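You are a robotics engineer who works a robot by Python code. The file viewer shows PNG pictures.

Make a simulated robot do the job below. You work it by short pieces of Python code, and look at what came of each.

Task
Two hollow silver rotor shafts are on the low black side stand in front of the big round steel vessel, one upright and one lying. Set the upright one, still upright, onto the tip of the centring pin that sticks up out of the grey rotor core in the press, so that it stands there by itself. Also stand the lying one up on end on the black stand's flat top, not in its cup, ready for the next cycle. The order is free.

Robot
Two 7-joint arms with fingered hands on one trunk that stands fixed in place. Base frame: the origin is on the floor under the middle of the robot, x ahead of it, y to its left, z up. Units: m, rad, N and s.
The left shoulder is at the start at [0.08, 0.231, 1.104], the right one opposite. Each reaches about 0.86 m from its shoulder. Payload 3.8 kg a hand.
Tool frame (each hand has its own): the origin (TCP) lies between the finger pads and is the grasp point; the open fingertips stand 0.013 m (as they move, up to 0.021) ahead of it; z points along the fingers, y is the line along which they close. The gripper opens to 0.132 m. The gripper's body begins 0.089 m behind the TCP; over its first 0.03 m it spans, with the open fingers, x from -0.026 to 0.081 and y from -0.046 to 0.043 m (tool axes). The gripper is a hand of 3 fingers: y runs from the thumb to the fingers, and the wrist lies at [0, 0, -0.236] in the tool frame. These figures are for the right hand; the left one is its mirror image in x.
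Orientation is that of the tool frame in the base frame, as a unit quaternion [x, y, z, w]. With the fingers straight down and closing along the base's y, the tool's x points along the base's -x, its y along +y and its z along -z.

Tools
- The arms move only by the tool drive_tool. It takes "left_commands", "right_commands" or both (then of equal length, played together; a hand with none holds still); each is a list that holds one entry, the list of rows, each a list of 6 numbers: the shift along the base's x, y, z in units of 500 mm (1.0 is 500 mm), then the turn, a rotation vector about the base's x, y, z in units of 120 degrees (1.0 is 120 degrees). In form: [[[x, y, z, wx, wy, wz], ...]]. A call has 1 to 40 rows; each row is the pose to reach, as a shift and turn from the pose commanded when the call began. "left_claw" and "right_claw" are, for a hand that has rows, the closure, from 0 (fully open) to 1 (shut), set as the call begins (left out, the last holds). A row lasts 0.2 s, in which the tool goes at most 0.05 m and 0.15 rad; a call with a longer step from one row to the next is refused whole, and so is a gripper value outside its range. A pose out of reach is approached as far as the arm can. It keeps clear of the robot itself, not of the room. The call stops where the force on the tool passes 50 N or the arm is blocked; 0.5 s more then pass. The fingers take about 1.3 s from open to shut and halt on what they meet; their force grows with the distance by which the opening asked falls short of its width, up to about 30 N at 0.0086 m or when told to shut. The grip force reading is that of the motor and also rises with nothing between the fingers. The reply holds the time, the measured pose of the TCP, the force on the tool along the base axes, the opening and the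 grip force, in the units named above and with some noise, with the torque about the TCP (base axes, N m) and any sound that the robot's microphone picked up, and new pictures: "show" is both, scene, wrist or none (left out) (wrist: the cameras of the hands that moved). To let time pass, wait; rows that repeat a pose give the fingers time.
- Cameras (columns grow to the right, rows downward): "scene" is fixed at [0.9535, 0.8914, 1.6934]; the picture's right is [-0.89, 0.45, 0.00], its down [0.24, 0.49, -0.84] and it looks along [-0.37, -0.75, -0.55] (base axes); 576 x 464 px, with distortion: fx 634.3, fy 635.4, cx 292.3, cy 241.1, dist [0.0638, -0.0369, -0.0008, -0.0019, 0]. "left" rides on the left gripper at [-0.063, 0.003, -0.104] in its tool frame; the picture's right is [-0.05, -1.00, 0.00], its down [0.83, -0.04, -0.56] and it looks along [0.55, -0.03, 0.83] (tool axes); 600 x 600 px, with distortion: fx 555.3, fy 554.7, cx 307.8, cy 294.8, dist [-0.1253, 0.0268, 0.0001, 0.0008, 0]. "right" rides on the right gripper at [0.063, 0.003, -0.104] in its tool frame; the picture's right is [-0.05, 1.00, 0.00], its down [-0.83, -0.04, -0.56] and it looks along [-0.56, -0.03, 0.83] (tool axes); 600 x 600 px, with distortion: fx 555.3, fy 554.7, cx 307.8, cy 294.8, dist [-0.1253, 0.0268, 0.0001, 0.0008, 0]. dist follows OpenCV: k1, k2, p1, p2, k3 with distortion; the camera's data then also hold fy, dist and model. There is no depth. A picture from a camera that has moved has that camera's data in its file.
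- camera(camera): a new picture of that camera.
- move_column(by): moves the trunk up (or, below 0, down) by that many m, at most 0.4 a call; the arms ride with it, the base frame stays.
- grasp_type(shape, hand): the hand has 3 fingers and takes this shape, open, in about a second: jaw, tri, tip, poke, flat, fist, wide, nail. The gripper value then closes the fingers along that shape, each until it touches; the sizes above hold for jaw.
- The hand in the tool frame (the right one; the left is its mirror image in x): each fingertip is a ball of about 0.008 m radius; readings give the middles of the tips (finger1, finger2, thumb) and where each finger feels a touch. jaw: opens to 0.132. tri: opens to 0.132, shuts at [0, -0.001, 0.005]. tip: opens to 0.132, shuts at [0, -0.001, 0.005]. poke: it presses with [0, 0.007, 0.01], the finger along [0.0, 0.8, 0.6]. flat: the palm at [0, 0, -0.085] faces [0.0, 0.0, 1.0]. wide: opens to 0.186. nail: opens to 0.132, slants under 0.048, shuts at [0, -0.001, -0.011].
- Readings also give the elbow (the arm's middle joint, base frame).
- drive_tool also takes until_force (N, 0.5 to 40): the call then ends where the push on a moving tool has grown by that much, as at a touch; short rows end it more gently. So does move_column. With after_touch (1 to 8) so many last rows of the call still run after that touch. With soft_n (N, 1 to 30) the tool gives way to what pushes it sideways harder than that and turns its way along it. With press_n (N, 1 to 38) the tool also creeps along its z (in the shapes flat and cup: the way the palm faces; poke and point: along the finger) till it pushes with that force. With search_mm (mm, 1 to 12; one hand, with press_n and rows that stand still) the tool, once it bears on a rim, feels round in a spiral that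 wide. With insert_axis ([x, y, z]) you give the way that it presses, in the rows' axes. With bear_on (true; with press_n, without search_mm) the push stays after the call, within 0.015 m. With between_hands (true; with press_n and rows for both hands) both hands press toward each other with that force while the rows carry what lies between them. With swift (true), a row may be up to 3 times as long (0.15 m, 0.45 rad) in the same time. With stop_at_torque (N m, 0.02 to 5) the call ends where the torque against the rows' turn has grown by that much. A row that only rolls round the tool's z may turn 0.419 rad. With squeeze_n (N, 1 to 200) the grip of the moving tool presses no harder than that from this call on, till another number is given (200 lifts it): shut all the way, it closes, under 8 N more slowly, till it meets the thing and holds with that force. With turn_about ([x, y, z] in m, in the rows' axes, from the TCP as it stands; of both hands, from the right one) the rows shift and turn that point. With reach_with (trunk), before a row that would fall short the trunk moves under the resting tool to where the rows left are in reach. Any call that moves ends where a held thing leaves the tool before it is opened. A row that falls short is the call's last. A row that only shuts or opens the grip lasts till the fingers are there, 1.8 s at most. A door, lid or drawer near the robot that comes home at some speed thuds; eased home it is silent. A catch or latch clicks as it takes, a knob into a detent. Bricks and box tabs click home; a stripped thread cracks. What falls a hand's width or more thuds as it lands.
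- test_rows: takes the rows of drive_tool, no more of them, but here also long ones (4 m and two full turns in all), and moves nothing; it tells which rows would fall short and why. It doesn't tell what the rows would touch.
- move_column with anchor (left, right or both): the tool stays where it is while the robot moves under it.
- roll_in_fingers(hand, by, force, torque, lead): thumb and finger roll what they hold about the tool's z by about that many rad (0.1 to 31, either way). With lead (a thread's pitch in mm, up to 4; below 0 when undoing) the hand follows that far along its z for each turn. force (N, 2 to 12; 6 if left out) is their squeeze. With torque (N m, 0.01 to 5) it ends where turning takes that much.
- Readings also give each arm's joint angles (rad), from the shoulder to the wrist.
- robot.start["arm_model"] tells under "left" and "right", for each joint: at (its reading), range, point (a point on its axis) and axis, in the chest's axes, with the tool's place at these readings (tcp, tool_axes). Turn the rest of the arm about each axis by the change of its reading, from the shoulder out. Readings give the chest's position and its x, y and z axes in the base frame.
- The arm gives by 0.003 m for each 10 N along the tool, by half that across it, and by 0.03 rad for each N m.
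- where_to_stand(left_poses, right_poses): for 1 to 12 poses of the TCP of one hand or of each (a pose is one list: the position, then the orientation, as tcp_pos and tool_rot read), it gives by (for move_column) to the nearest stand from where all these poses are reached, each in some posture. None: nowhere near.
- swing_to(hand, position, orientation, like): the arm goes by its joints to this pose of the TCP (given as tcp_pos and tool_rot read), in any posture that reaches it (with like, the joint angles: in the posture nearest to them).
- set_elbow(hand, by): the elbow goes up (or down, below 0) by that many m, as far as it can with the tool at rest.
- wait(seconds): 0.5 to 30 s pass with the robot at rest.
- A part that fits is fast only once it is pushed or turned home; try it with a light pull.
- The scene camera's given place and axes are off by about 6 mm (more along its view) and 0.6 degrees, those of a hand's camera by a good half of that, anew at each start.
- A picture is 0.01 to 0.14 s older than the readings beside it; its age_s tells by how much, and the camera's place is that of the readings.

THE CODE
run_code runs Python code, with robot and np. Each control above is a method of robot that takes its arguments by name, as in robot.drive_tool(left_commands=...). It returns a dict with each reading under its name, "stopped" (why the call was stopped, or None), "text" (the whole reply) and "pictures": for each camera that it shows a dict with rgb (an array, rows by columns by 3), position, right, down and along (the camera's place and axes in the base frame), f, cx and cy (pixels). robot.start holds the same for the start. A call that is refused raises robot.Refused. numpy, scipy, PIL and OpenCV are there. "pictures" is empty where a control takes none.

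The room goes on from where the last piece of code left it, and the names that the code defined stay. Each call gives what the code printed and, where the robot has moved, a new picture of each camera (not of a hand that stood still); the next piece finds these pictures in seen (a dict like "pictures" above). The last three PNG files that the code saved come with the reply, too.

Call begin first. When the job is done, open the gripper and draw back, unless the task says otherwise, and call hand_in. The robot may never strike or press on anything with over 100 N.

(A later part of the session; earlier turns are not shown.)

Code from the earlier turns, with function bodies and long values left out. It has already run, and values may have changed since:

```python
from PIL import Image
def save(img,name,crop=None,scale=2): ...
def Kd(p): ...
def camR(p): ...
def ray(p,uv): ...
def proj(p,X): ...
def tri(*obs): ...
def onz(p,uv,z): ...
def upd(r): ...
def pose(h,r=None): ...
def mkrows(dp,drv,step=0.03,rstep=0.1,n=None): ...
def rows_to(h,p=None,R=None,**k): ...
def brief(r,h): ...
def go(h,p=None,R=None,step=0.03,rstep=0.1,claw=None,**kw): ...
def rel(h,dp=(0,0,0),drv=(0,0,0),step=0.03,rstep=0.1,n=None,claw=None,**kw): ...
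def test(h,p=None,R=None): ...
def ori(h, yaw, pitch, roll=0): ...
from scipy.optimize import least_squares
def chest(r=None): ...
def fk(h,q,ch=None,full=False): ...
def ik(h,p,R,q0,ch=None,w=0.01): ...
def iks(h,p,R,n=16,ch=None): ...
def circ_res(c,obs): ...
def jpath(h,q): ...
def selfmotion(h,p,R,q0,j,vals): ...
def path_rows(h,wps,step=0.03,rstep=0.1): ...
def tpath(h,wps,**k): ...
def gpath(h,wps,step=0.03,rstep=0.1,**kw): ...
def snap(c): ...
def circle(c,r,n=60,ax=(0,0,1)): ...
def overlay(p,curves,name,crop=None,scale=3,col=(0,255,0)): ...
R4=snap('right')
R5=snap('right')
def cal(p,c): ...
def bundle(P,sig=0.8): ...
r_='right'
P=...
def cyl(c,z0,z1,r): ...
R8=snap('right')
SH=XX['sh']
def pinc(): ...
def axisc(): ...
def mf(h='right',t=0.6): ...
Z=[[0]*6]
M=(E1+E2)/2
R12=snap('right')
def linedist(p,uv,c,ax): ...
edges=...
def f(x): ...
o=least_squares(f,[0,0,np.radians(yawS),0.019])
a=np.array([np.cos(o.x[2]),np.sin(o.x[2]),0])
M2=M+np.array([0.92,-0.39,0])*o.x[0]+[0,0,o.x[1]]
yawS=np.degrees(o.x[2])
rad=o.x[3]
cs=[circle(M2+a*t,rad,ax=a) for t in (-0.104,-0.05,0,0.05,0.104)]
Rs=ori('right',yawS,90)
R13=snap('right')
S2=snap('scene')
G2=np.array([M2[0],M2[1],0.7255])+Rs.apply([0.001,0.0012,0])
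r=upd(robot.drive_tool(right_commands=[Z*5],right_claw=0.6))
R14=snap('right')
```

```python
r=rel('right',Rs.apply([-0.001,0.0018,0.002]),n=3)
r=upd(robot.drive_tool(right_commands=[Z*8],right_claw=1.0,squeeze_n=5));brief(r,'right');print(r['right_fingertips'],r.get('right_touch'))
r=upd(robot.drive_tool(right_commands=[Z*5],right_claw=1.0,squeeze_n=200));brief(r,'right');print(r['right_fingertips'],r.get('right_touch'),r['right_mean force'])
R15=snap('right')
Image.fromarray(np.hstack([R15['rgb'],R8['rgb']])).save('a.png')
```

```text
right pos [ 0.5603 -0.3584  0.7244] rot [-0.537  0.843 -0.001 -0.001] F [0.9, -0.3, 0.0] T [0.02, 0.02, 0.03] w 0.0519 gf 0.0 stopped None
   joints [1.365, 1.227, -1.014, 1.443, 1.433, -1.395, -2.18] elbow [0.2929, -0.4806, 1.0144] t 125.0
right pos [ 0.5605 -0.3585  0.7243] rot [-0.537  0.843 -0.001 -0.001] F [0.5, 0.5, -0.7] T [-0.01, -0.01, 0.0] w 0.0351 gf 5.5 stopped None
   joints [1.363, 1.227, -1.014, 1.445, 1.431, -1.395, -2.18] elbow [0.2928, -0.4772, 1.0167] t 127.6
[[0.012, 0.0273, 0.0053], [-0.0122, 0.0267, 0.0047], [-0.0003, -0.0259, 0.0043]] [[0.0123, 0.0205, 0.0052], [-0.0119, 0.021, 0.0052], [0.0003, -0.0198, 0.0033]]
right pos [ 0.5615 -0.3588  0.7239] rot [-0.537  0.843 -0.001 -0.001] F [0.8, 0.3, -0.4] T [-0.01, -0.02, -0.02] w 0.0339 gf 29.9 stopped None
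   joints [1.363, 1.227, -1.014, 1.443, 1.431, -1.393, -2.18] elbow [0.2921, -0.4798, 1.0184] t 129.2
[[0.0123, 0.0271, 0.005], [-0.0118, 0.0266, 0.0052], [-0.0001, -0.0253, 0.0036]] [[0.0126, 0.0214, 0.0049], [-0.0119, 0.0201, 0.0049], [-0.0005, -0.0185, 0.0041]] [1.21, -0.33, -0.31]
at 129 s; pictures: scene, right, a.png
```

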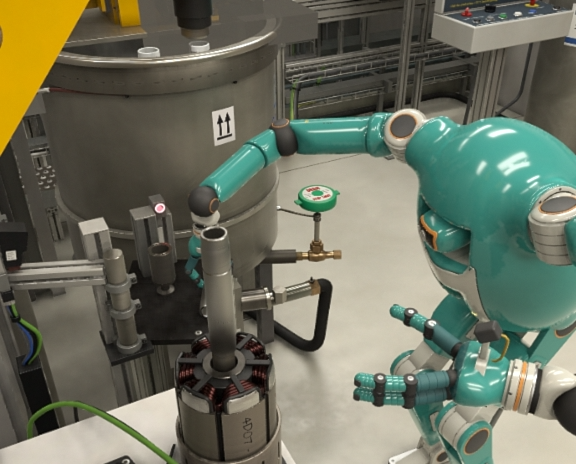

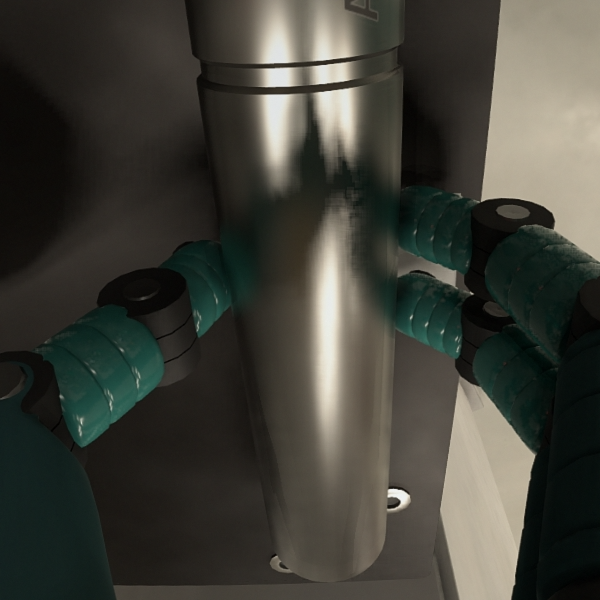

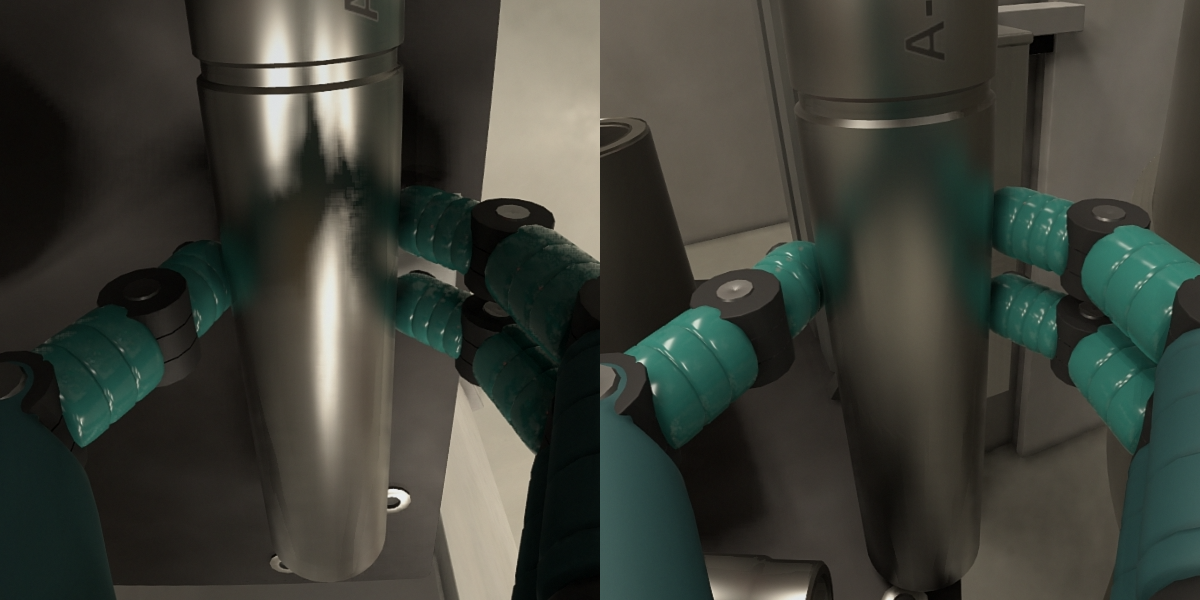

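```python
r=rel('right',[0,0,0.03],step=0.004)
r=mf(t=1);print(r.get('right_touch'))
R16=snap('right')
Image.fromarray(np.hstack([R16['rgb'],R15['rgb']])).save('a.png')
```

```text
right pos [ 0.5609 -0.3576  0.7534] rot [-0.536  0.844  0.    -0.002] F [0.1, -0.8, -10.2] T [-0.01, -0.03, -0.04] w 0.034 gf 30.5 stopped None
   joints [1.396, 1.258, -0.99, 1.477, 1.457, -1.45, -2.171] elbow [0.2914, -0.4822, 1.0306] t 131.1
pos [0.5609, -0.3576, 0.7532] meanF [-0.07, 0.03, -9.6] T [0.01, -0.01, -0.02] w 0.034
[[0.0126, 0.0217, 0.0048], [-0.0125, 0.0212, 0.0048], [-0.0002, -0.0194, 0.0041]]
at 132 s; pictures: scene, right, a.png
```

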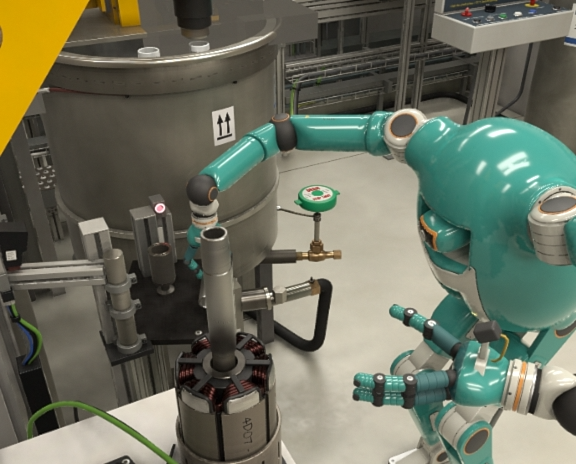

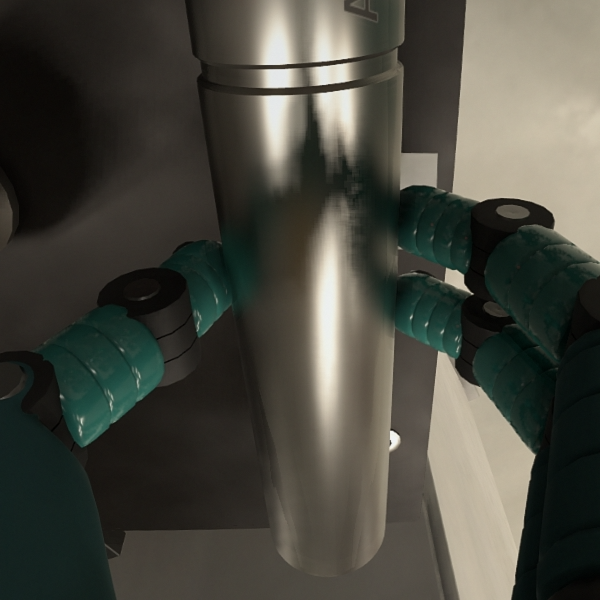

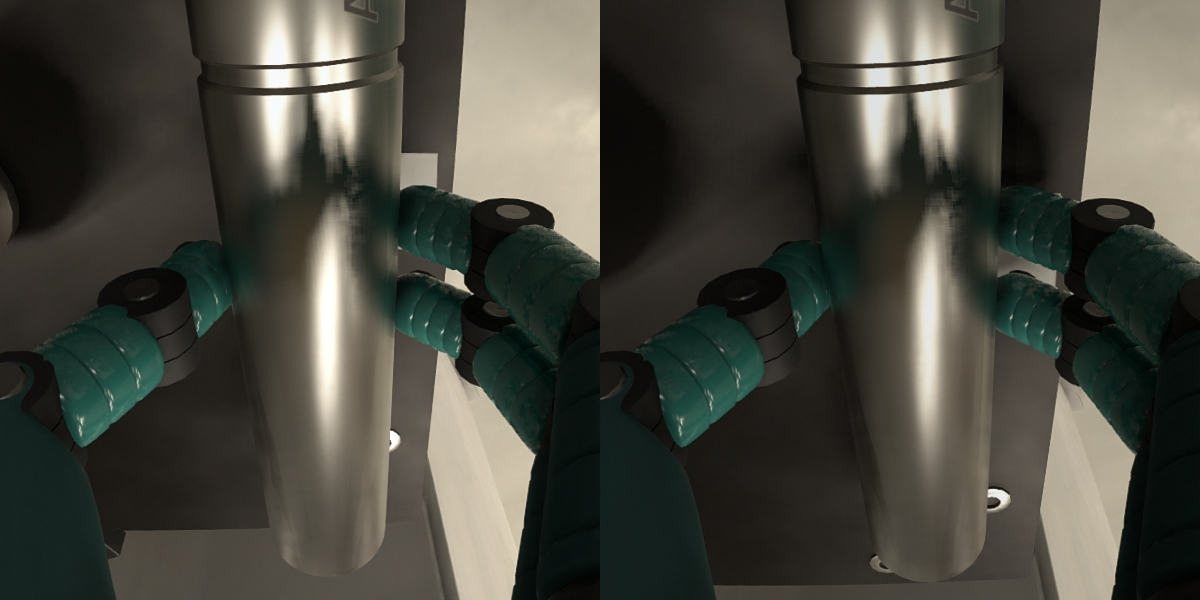

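```python
r=gpath('right',[([0.56,-0.355,0.85],Rs),([0.56,-0.33,0.92],Rs)],step=0.015)
wp=[([0.56+0.03*t,-0.33+0.02*t,0.92-0.02*t],ori('right',yawS+(-25-yawS)*t,90*(1-t))) for t in np.linspace(0,1,13)[1:]]
r=gpath('right',wp,rstep=0.065)
```

```text
12 every row is in reach
right fingertips at the last pose, as now bent (base frame): [[0.531, -0.33, 0.917], [0.542, -0.308, 0.917], [0.583, -0.341, 0.918]]
right pos [ 0.5587 -0.3318  0.9192] rot [-0.536  0.844  0.    -0.002] F [-1.0, -0.1, -9.4] T [-0.03, 0.0, -0.03] w 0.034 gf 30.4 stopped None
   joints [1.691, 1.319, -0.948, 1.522, 1.613, -1.759, -2.094] elbow [0.304, -0.4723, 1.1005] t 135.0
36 every row is in reach
right fingertips at the last pose, as now bent (base frame): [[0.585, -0.334, 0.914], [0.585, -0.334, 0.89], [0.606, -0.288, 0.902]]
right pos [ 0.5919 -0.3081  0.9058] rot [ 0.693 -0.155  0.688  0.151] F [0.5, 0.3, -8.2] T [0.04, 0.1, 0.0] w 0.0345 gf 30.0 stopped None
   joints [2.037, 1.108, -2.201, 2.175, -0.038, -1.89, -2.307] elbow [0.3551, -0.4166, 1.1248] t 142.7
at 143 s; pictures: scene, right, left
```

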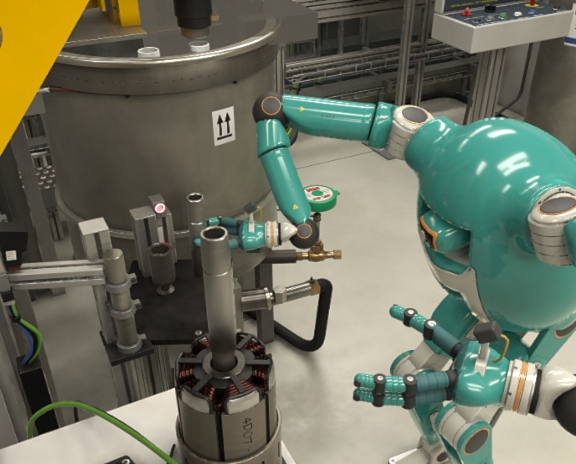

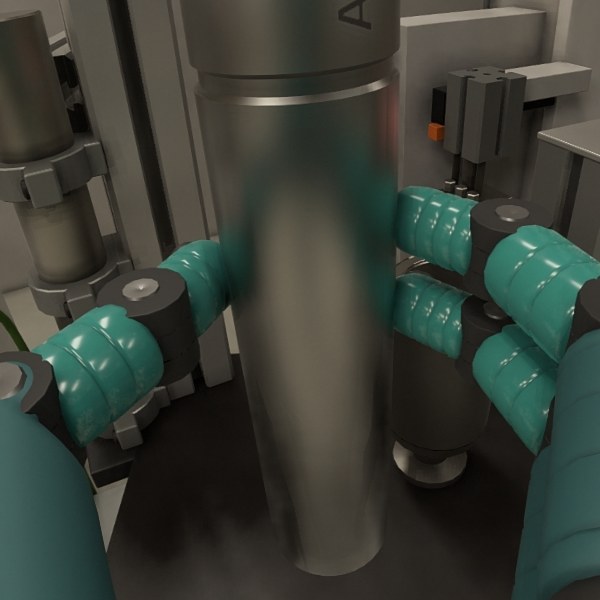

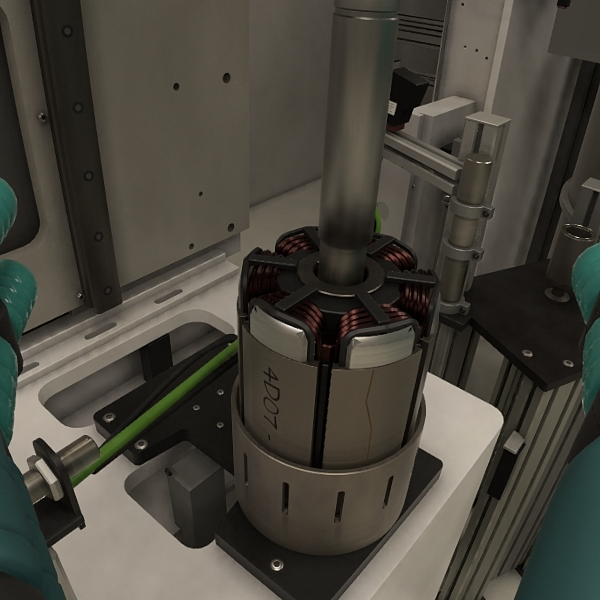

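```python
Rf=ori('right',-25,0)
r=gpath('right',[([0.607,-0.313,0.83],Rf)],step=0.01)
r=gpath('left',[([0.50,0.28,1.12],ori('left',-58,0)),([0.48,0.05,1.0],ori('left',-72,-5))],step=0.03)
r=mf()
L9=snap('left');R17=snap('right');save(L9['rgb'],'a.png',scale=2)
```

```text
8 every row is in reach
right fingertips at the last pose, as now bent (base frame): [[0.6, -0.339, 0.839], [0.6, -0.339, 0.815], [0.621, -0.292, 0.827]]
right pos [ 0.608  -0.3115  0.8258] rot [ 0.691 -0.155  0.69   0.151] F [0.8, -0.1, -10.4] T [0.01, 0.04, 0.02] w 0.0345 gf 30.3 stopped None
   joints [1.826, 0.998, -2.152, 1.95, -0.126, -1.848, -2.25] elbow [0.3665, -0.4022, 1.0571] t 144.7
14 every row is in reach
left fingertips at the last pose, as now bent (base frame): [[0.552, 0.071, 1.013], [0.552, 0.069, 0.989], [0.41, 0.025, 1.001]]
left pos [0.481  0.049  1.0003] rot [ 0.398  0.545 -0.432  0.598] F [-0.3, 0.3, -0.7] T [0.0, -0.01, -0.04] w 0.1319 gf 0.0 stopped None
   joints [1.684, 1.482, -1.56, 2.187, -1.991, -0.517, -1.335] elbow [0.2638, 0.5046, 1.102] t 147.9
pos [0.6077, -0.3118, 0.8261] meanF [0.09, 0.32, -10.02] T [0.06, 0.03, 0.02] w 0.0345
at 148 s; pictures: scene, right, left, a.png
```

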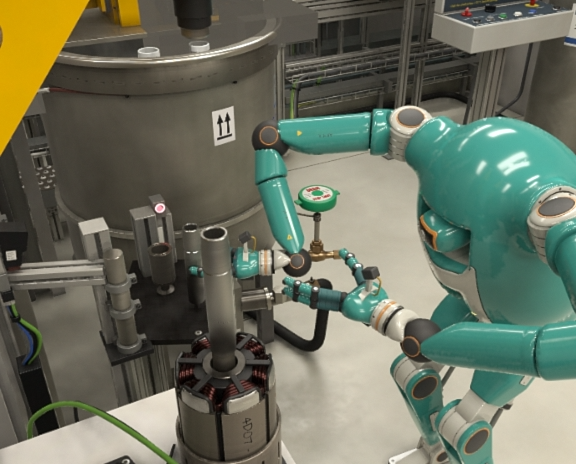

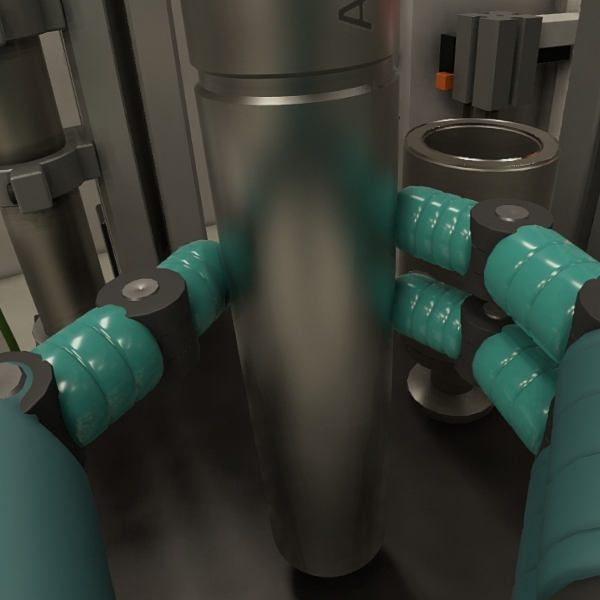

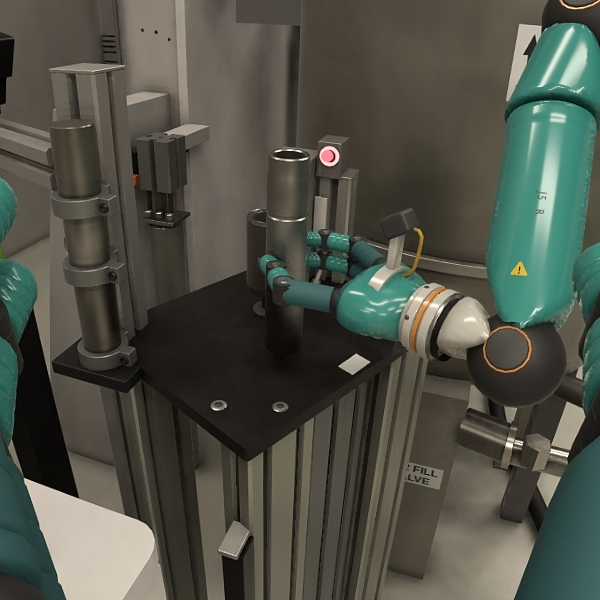

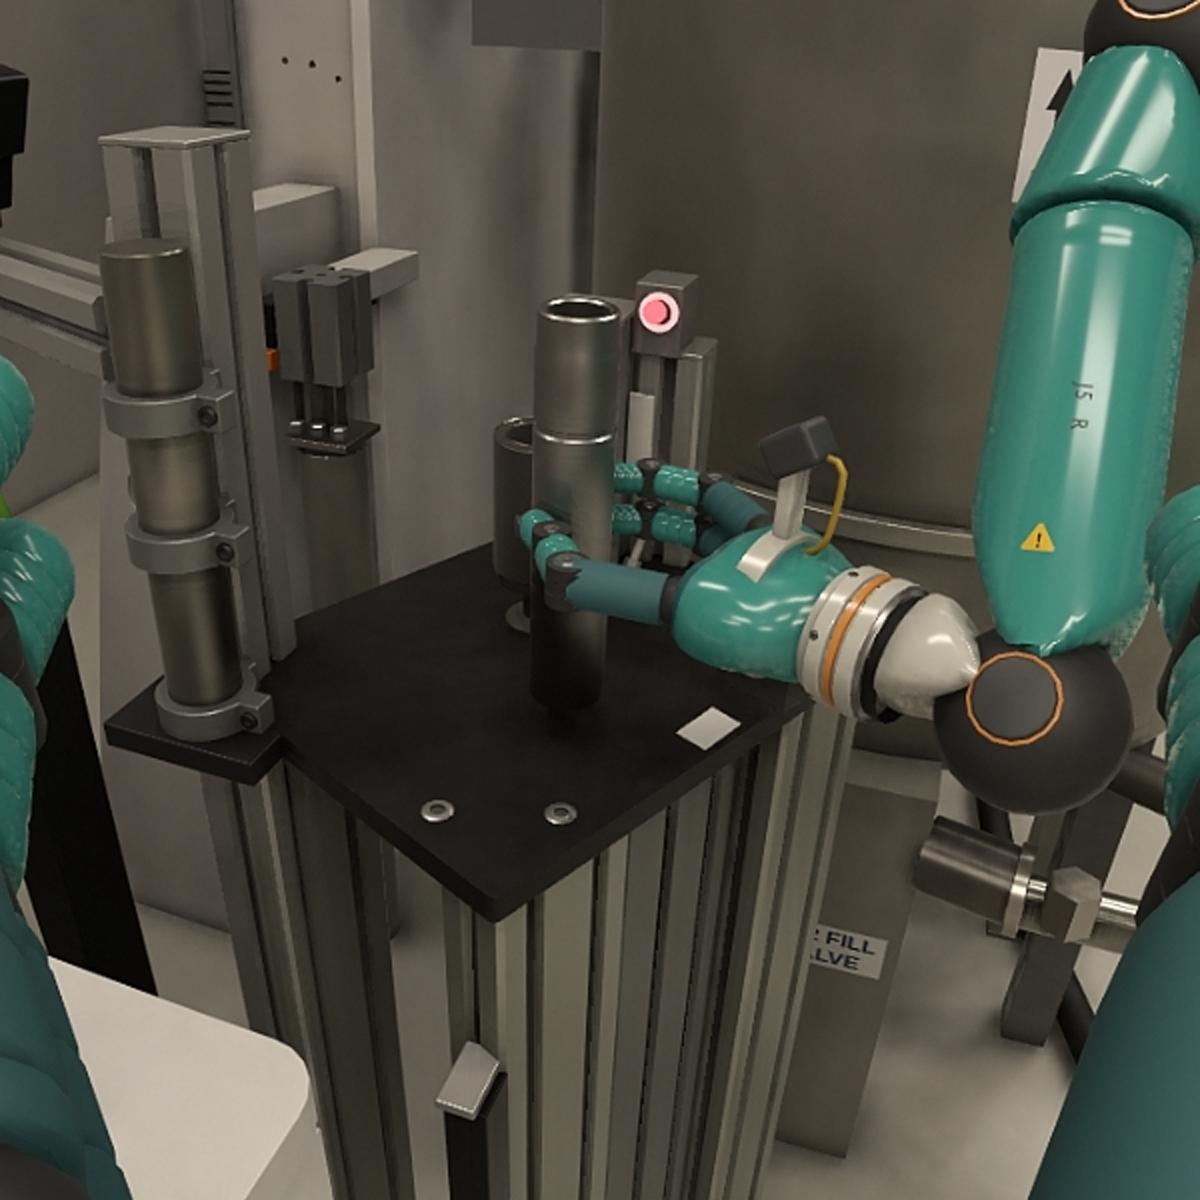

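```python
p,R=pose('right');C=p+R.apply([0,0,0.004])
def bright(p,g=0.55):
    q=dict(p);q['rgb']=(255*(p['rgb']/255.)**g).astype(np.uint8);return q
cv=[circle(C+[0,0,z],0.0195) for z in (-0.105,-0.05,0,0.05,0.102)]
overlay(bright(cal(L9,'left')),cv,'a.png',crop=(240,135,340,375),scale=5)
overlay(bright(cal(R17,'right')),cv[:4],'b.png',crop=(150,0,450,600),scale=2)
```

```text
at 148 s; pictures: a.png, b.png
```

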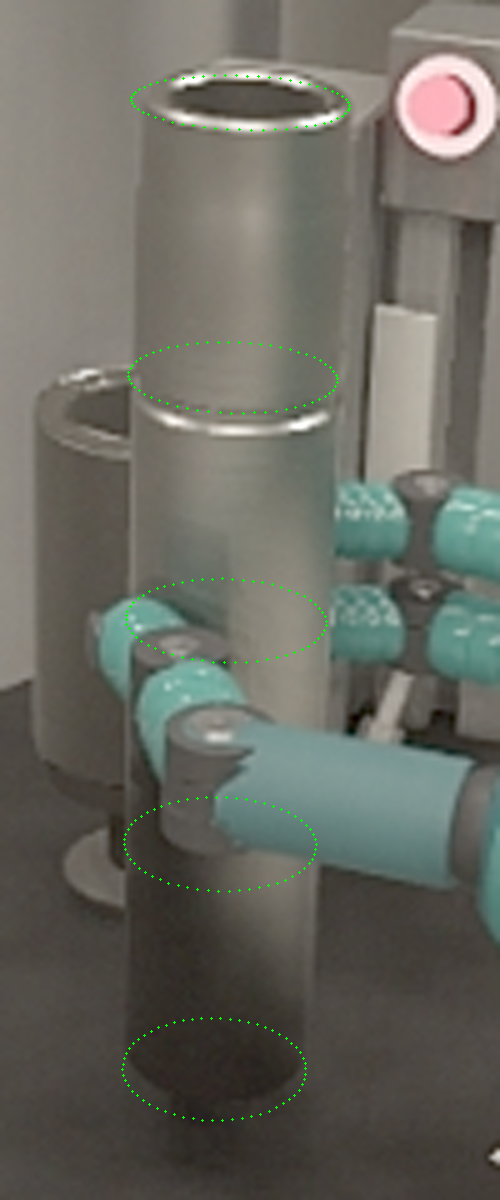

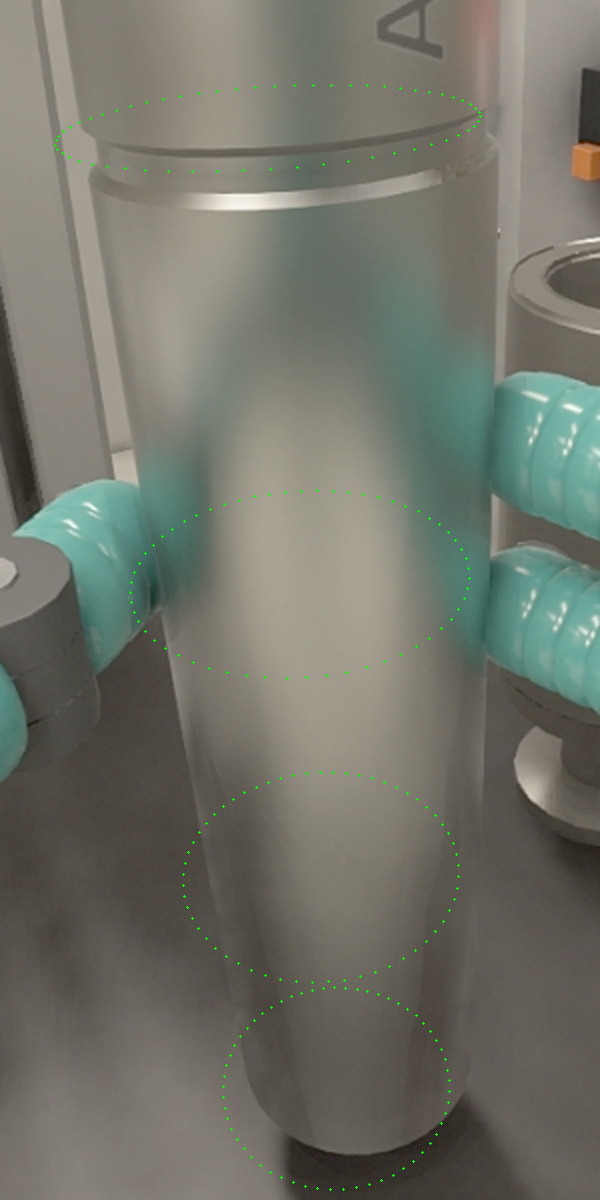

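```python
r=rel('right',[0,0,-0.012],step=0.002,until_force=4)
if not r['stopped']: r=rel('right',[0,0,-0.016],step=0.0006,until_force=4)
r=mf()
for i in range(8):
    if r['right_mean force'][2]>-1.5: break
    r=upd(robot.drive_tool(right_commands=[mkrows(np.array([0,0,-0.0005]),np.zeros(3),n=2)]))
    r=mf()
L10=snap('left')
p,R=pose('right');C=p+R.apply([0,0,0.004])
overlay(bright(cal(L10,'left')),[circle(C+[0,0,z],0.0195) for z in (-0.105,0.102)],'a.png',crop=(240,150,340,390),scale=5)
```

```text
right pos [ 0.6063 -0.3142  0.8154] rot [ 0.69  -0.15   0.691  0.155] F [0.1, 0.0, -9.3] T [0.02, 0.02, 0.01] w 0.0345 gf 30.0 stopped None
   joints [1.798, 0.977, -2.155, 1.915, -0.136, -1.85, -2.241] elbow [0.367, -0.3973, 1.0501] t 150.0
right pos [ 0.6061 -0.314   0.8078] rot [ 0.69  -0.151  0.691  0.155] F [0.2, -0.3, -6.9] T [0.02, 0.04, 0.01] w 0.0346 gf 30.4 stopped stopped in row 16 (right hand): the force on the tool changed by as much as was asked; the commanded pose now lies on the row's line, as far along as the tool got
   joints [1.782, 0.965, -2.155, 1.901, -0.141, -1.854, -2.232] elbow [0.3697, -0.397, 1.0434] t 153.8
pos [0.6065, -0.3143, 0.8078] meanF [-0.13, -0.3, -7.27] T [0.07, 0.04, -0.05] w 0.0346
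pos [0.6057, -0.3133, 0.8076] meanF [0.61, -0.34, -5.18] T [0.08, 0.01, 0.02] w 0.0346
pos [0.6059, -0.3133, 0.8074] meanF [1.04, -0.01, -1.77] T [0.02, -0.02, 0.0] w 0.0346
pos [0.6063, -0.3145, 0.8067] meanF [0.43, -1.87, 0.73] T [-0.05, 0.02, -0.04] w 0.0346
at 158 s; pictures: scene, right, a.png
```

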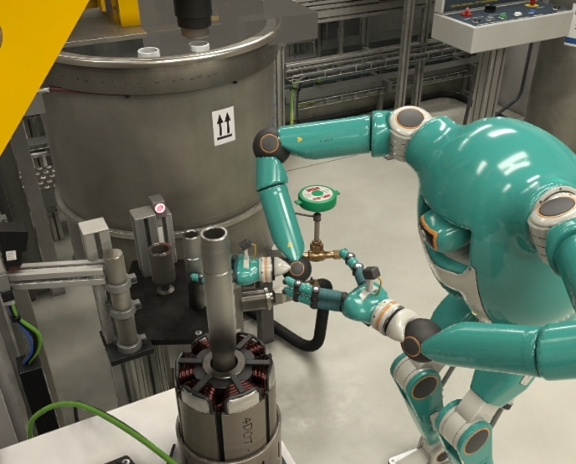

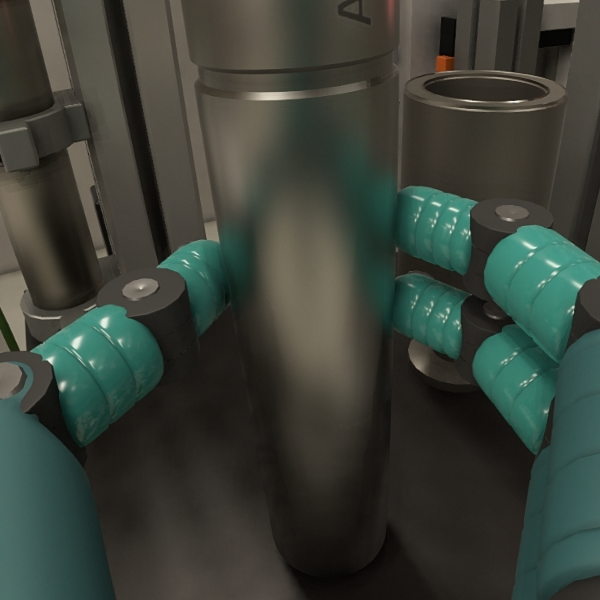

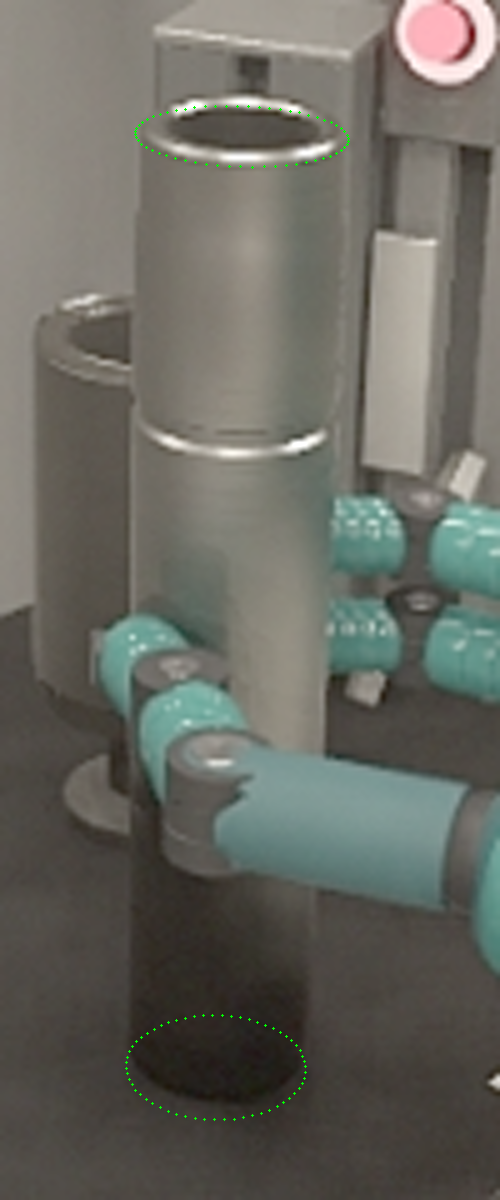

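```python
for kw in [dict(right_claw=1.0,squeeze_n=10),dict(right_claw=1.0,squeeze_n=3),dict(right_claw=0.66),dict(right_claw=0.3)]:
    r=upd(robot.drive_tool(right_commands=[Z*5],**kw));print(kw,r['right_gripper_width'],r['right_grip_force'],r.get('right_mean force'),r['stopped'],r.get('right_touch'))
zf=Rf.apply([0,0,1]);p,R=pose('right')
tpath('right',[(p-0.08*zf,Rf),(p-0.14*zf+[0,0,0.02],ori('right',-25,10))],step=0.012)
```

```text
{'right_claw': 1.0, 'squeeze_n': 10} 0.0341 10.4 [-0.12, -2.33, 1.21] None [[0.01, 0.02, 0.0052], [-0.0123, 0.0199, 0.0053], [-0.0003, -0.0201, 0.0056]]
{'right_claw': 1.0, 'squeeze_n': 3} 0.0346 2.8 [-0.34, -2.12, 0.88] None [[0.0108, 0.0214, 0.006], [-0.0114, 0.0206, 0.0054], [0.0004, -0.0189, 0.0049]]
{'right_claw': 0.66} 0.0449 0.0 [0.06, -0.58, -0.3] None None
{'right_claw': 0.3} 0.0893 0.0 [0.0, -0.06, -0.12] None None
13 every row is in reach
right fingertips at the last pose, as now bent (base frame): [[0.464, -0.307, 0.836], [0.459, -0.304, 0.813], [0.506, -0.206, 0.825]]
at 165 s; pictures: scene, right
```

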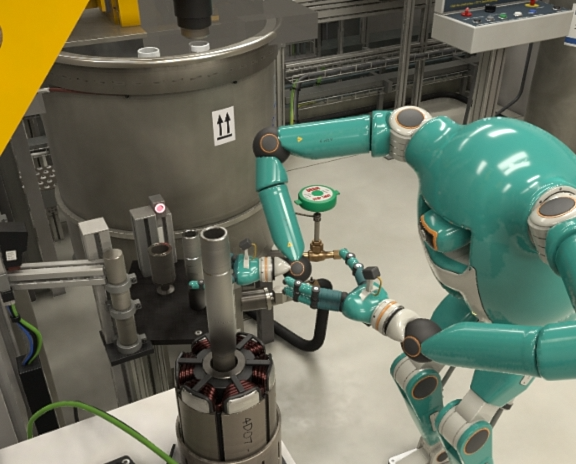

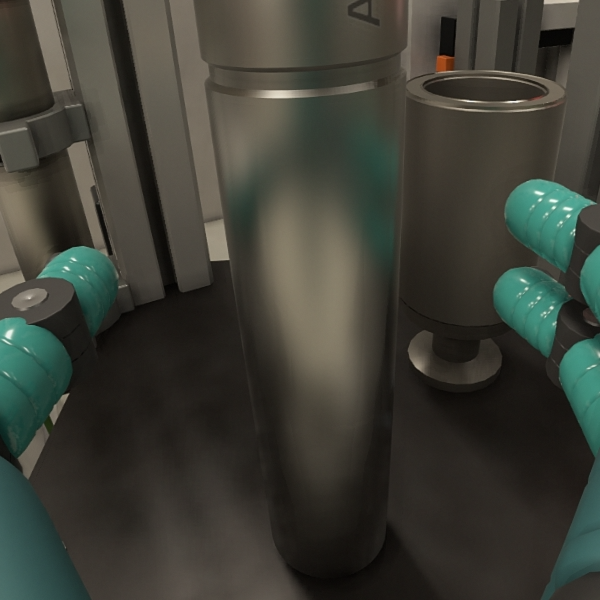

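```python
r=gpath('right',[(p-0.08*zf,Rf),(p-0.14*zf+[0,0,0.02],ori('right',-25,10))],step=0.012)
r=gpath('right',[([0.45,-0.27,0.90],ori('right',-25,30))],step=0.02,right_claw=0.0)
r=upd(robot.wait(seconds=3))
L11=snap('left');save(bright(L11,0.7)['rgb'],'a.png',scale=2)
```

```text
13 every row is in reach
right fingertips at the last pose, as now bent (base frame): [[0.464, -0.307, 0.836], [0.459, -0.304, 0.813], [0.506, -0.206, 0.825]]
right pos [ 0.479  -0.2544  0.8256] rot [ 0.749 -0.166  0.627  0.137] F [-0.2, -0.1, 0.2] T [0.01, -0.03, -0.02] w 0.0894 gf 0.0 stopped None
   joints [1.025, 0.986, -1.264, 2.37, -0.585, -2.014, -3.007] elbow [0.2539, -0.4559, 0.8992] t 168.1
5 right hand would fall short: row 1, 2, 3, 4, 5 (row 1: joint 6, 7 at its end (1 is at the shoulder); short by 0.016 m and 0.07 rad; the last pose is in reach with the trunk moved by 0.05 m; with reach_with the robot looks for a place from which the rows are in reach)
right fingertips at the last pose, as now bent (base frame): [[0.438, -0.323, 0.907], [0.426, -0.318, 0.887], [0.477, -0.222, 0.898]]
at 171 s; pictures: scene, right, a.png
```

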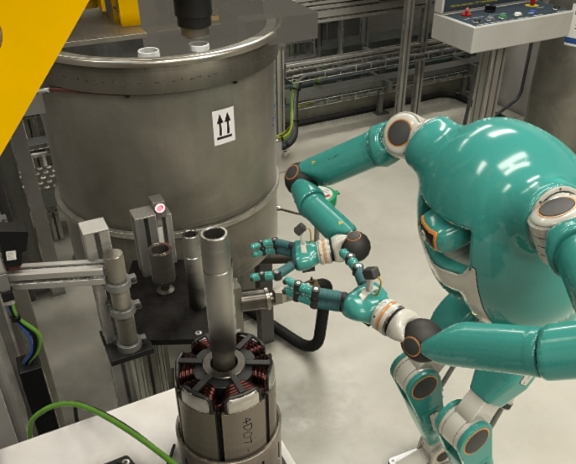

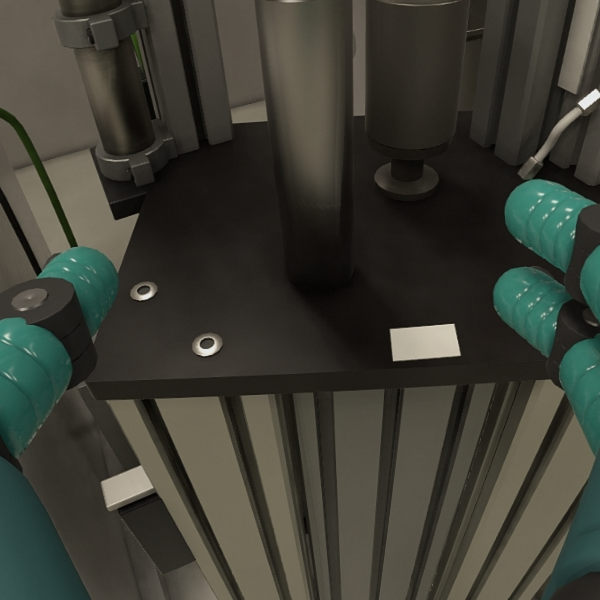

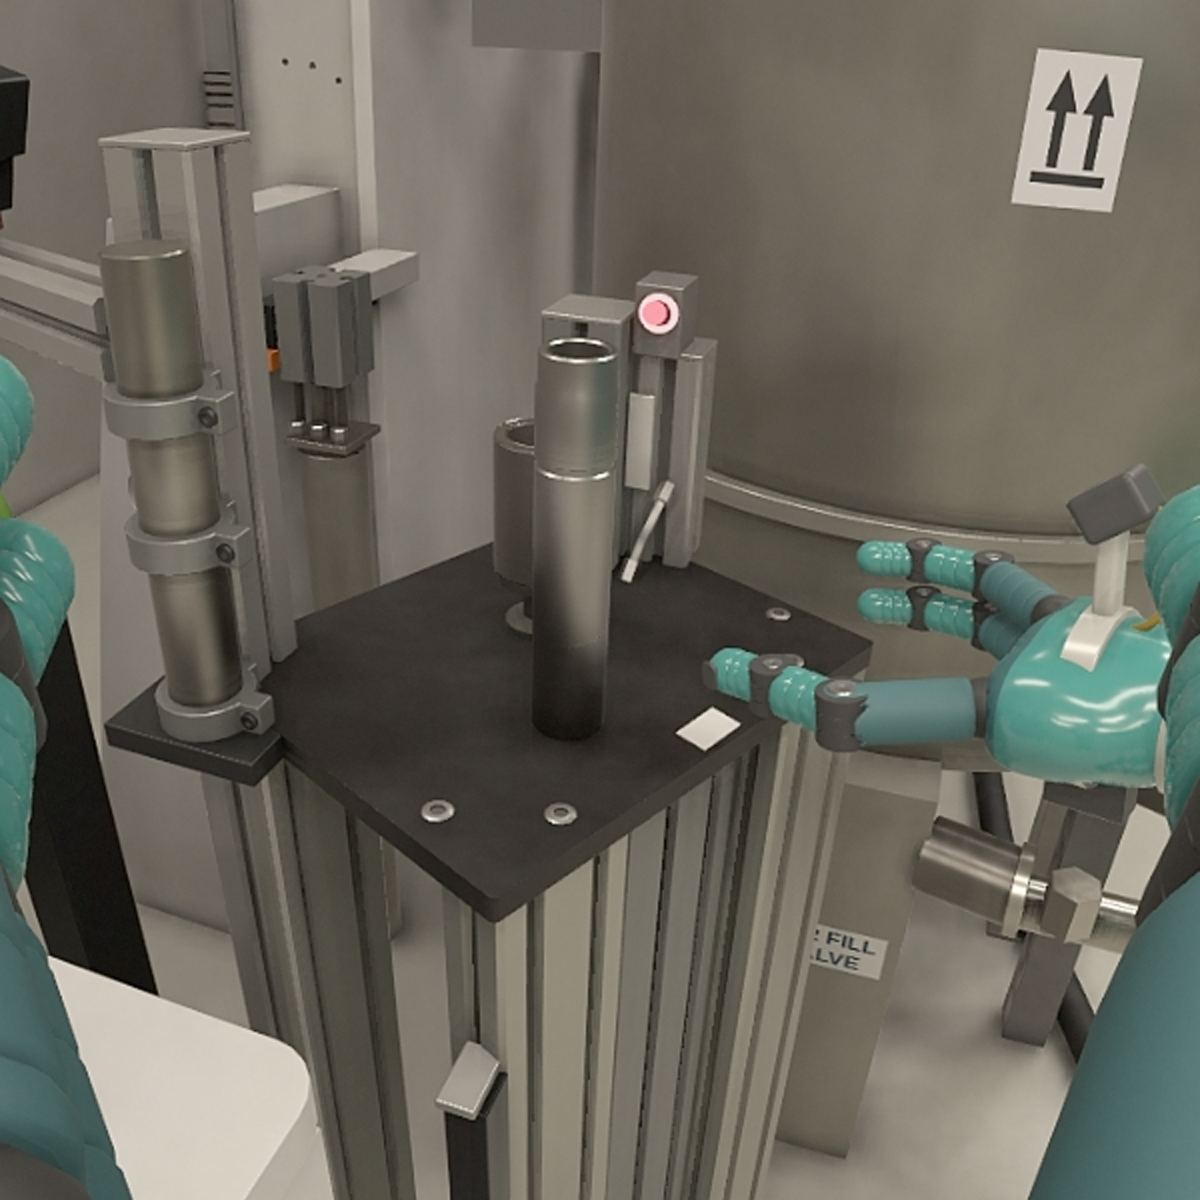

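```python
r=upd(robot.drive_tool(right_commands=[Z*6],right_claw=0.0,squeeze_n=200))
for wp in ([([0.44,-0.27,0.83],ori('right',-20,30,15))],[([0.45,-0.29,0.83],ori('right',-10,25,10))]):
    if gpath('right',wp,step=0.015,rstep=0.07): break
r=gpath('left',[([0.48,0.25,1.12],ori('left',-55,0)),([0.52,0.40,1.20],ori('left',-48,-8))],step=0.03)
r=upd(robot.wait(seconds=3))
L12=snap('left');S3=snap('scene')
overlay(bright(cal(L12,'left'),0.7),[circle(SH+[0,0,z],0.0195) for z in (0,0.1,0.207)],'a.png',scale=2)
save(S3['rgb'],'b.png',crop=(90,170,330,420),scale=4)
```

```text
7 right hand would fall short: row 4, 5, 6, 7 (row 4: joint 4, 7 at its end (1 is at the shoulder); short by 0.004 m and 0.035 rad; the last pose is in reach with the trunk moved by 0.05 m; with reach_with the robot looks for a place from which the rows are in reach)
right fingertips at the last pose, as now bent (base frame): [[0.415, -0.34, 0.821], [0.407, -0.33, 0.801], [0.478, -0.206, 0.845]]
6 right hand would fall short: row 3, 4, 5, 6 (row 3: joint 4, 7 at its end (1 is at the shoulder); short by 0.003 m and 0.017 rad; another posture of the arm reaches the last pose; with reach_with the robot looks for a place from which the rows are in reach)
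right fingertips at the last pose, as now bent (base frame): [[0.441, -0.364, 0.827], [0.432, -0.358, 0.805], [0.472, -0.219, 0.84]]
14 every row is in reach
left fingertips at the last pose, as now bent (base frame): [[0.578, 0.446, 1.214], [0.581, 0.444, 1.19], [0.468, 0.346, 1.202]]
left pos [0.5207 0.3955 1.2037] rot [ 0.267  0.6   -0.308  0.689] F [-0.2, 0.0, -0.6] T [0.02, -0.04, 0.01] w 0.1319 gf 0.1 stopped None
   joints [1.773, 2.161, -1.41, 1.742, -2.564, -0.873, -0.225] elbow [0.0678, 0.5434, 1.1837] t 176.3
at 179 s; pictures: scene, right, left, a.png, b.png
```

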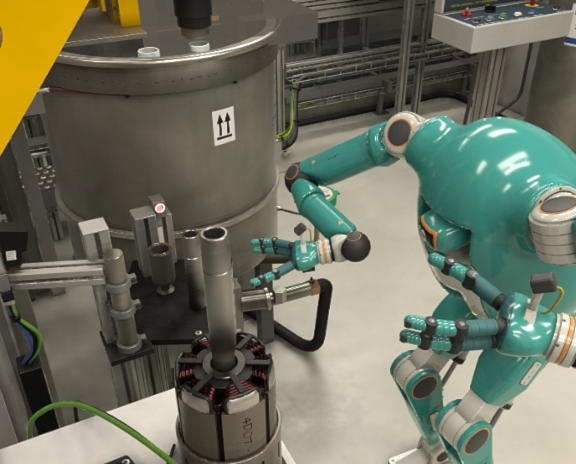

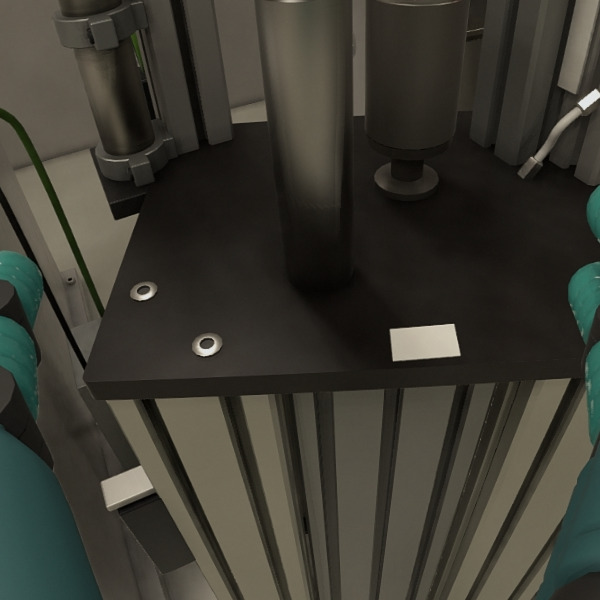

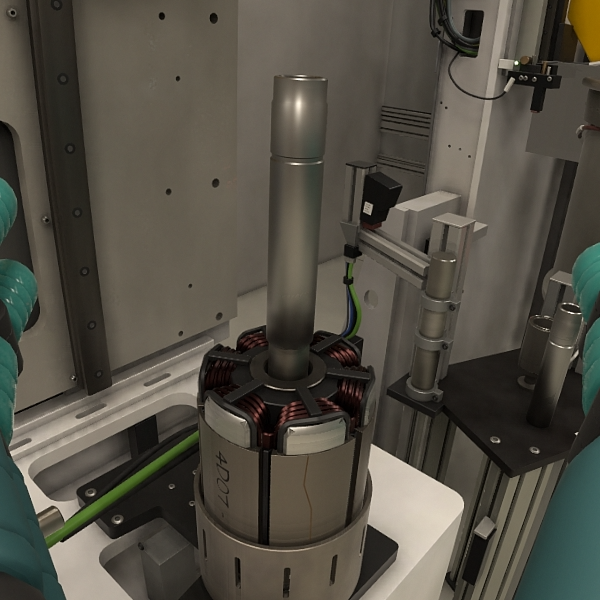

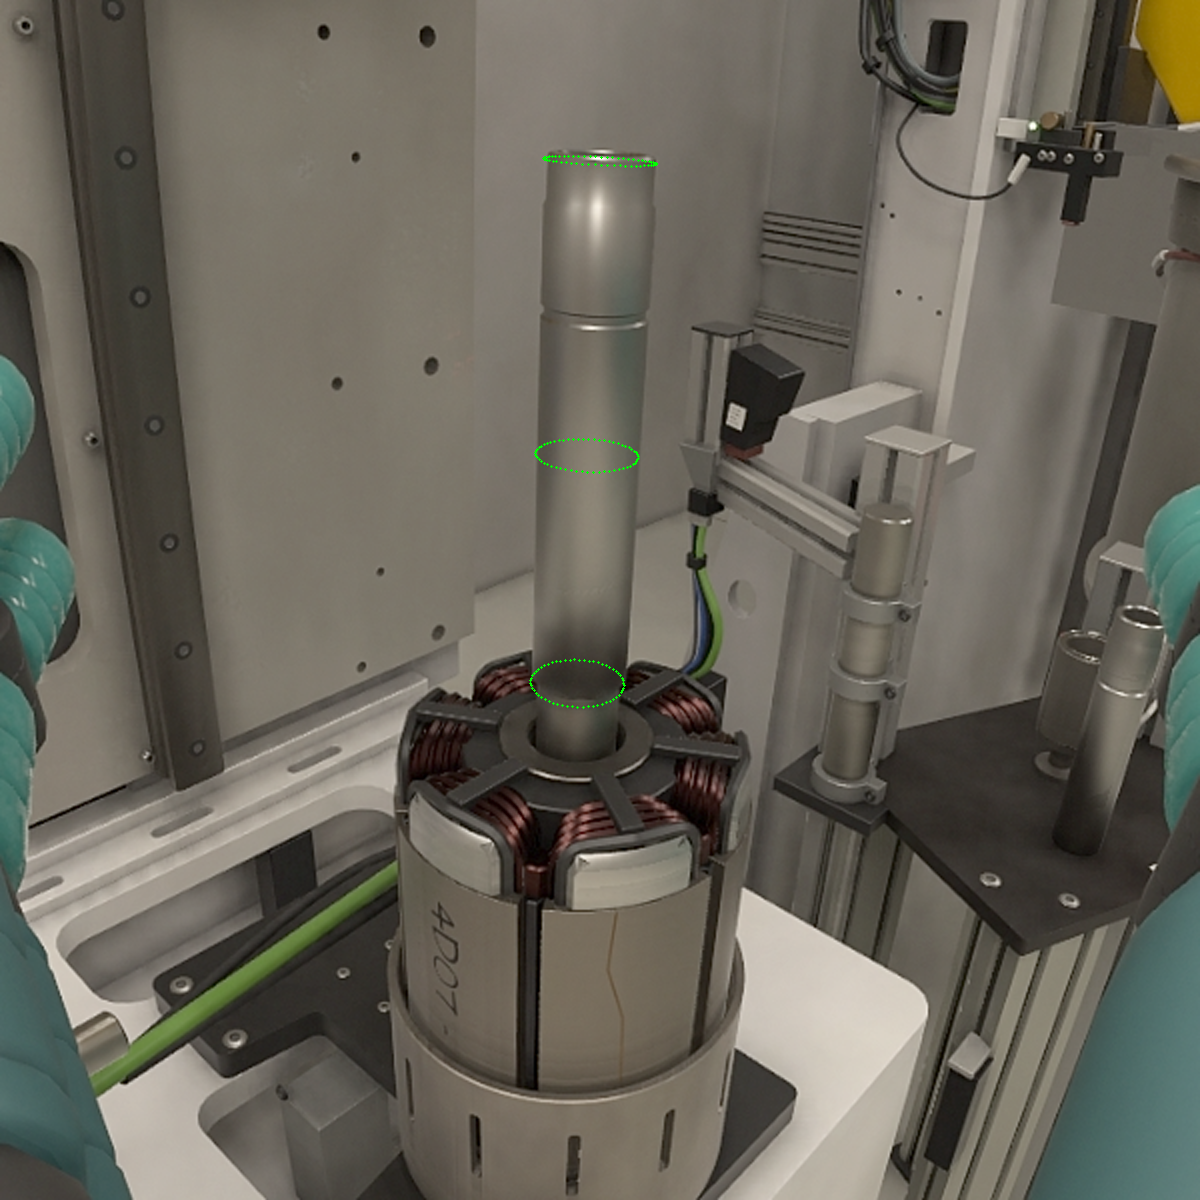

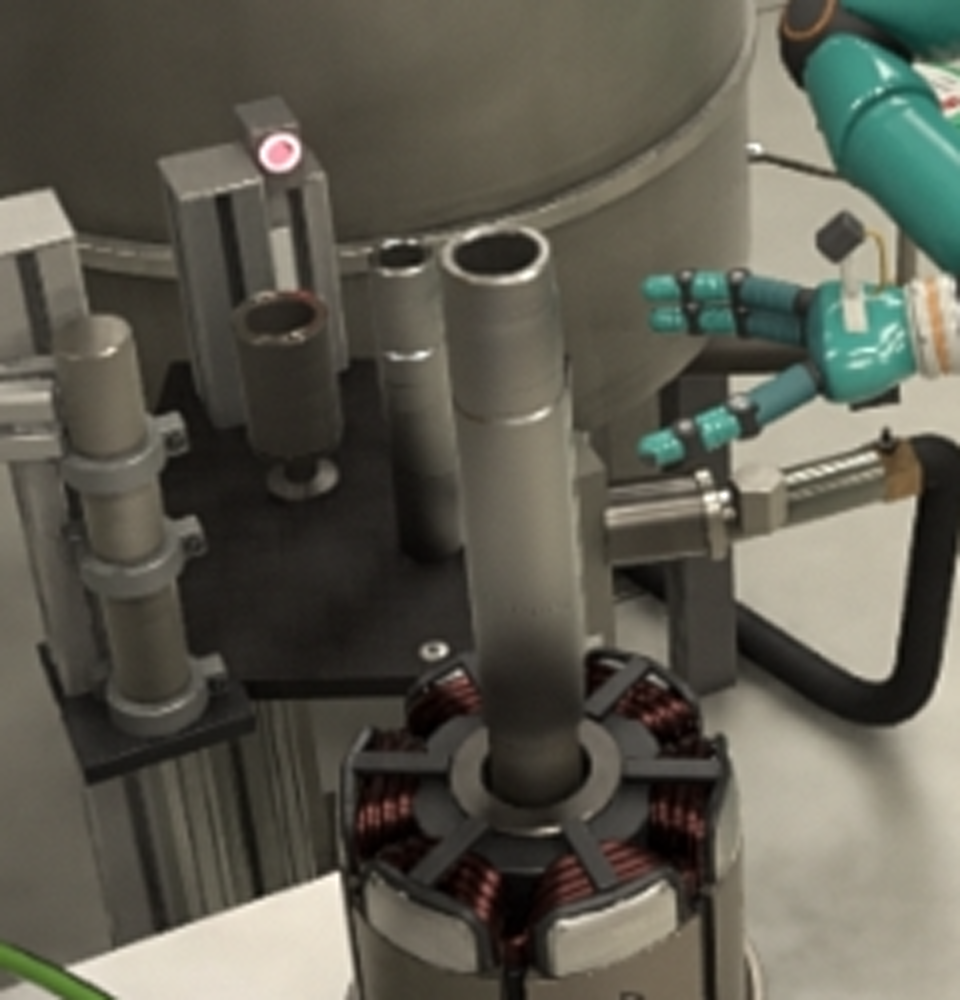

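Request:
hand_in()

```text
Handed in.
```

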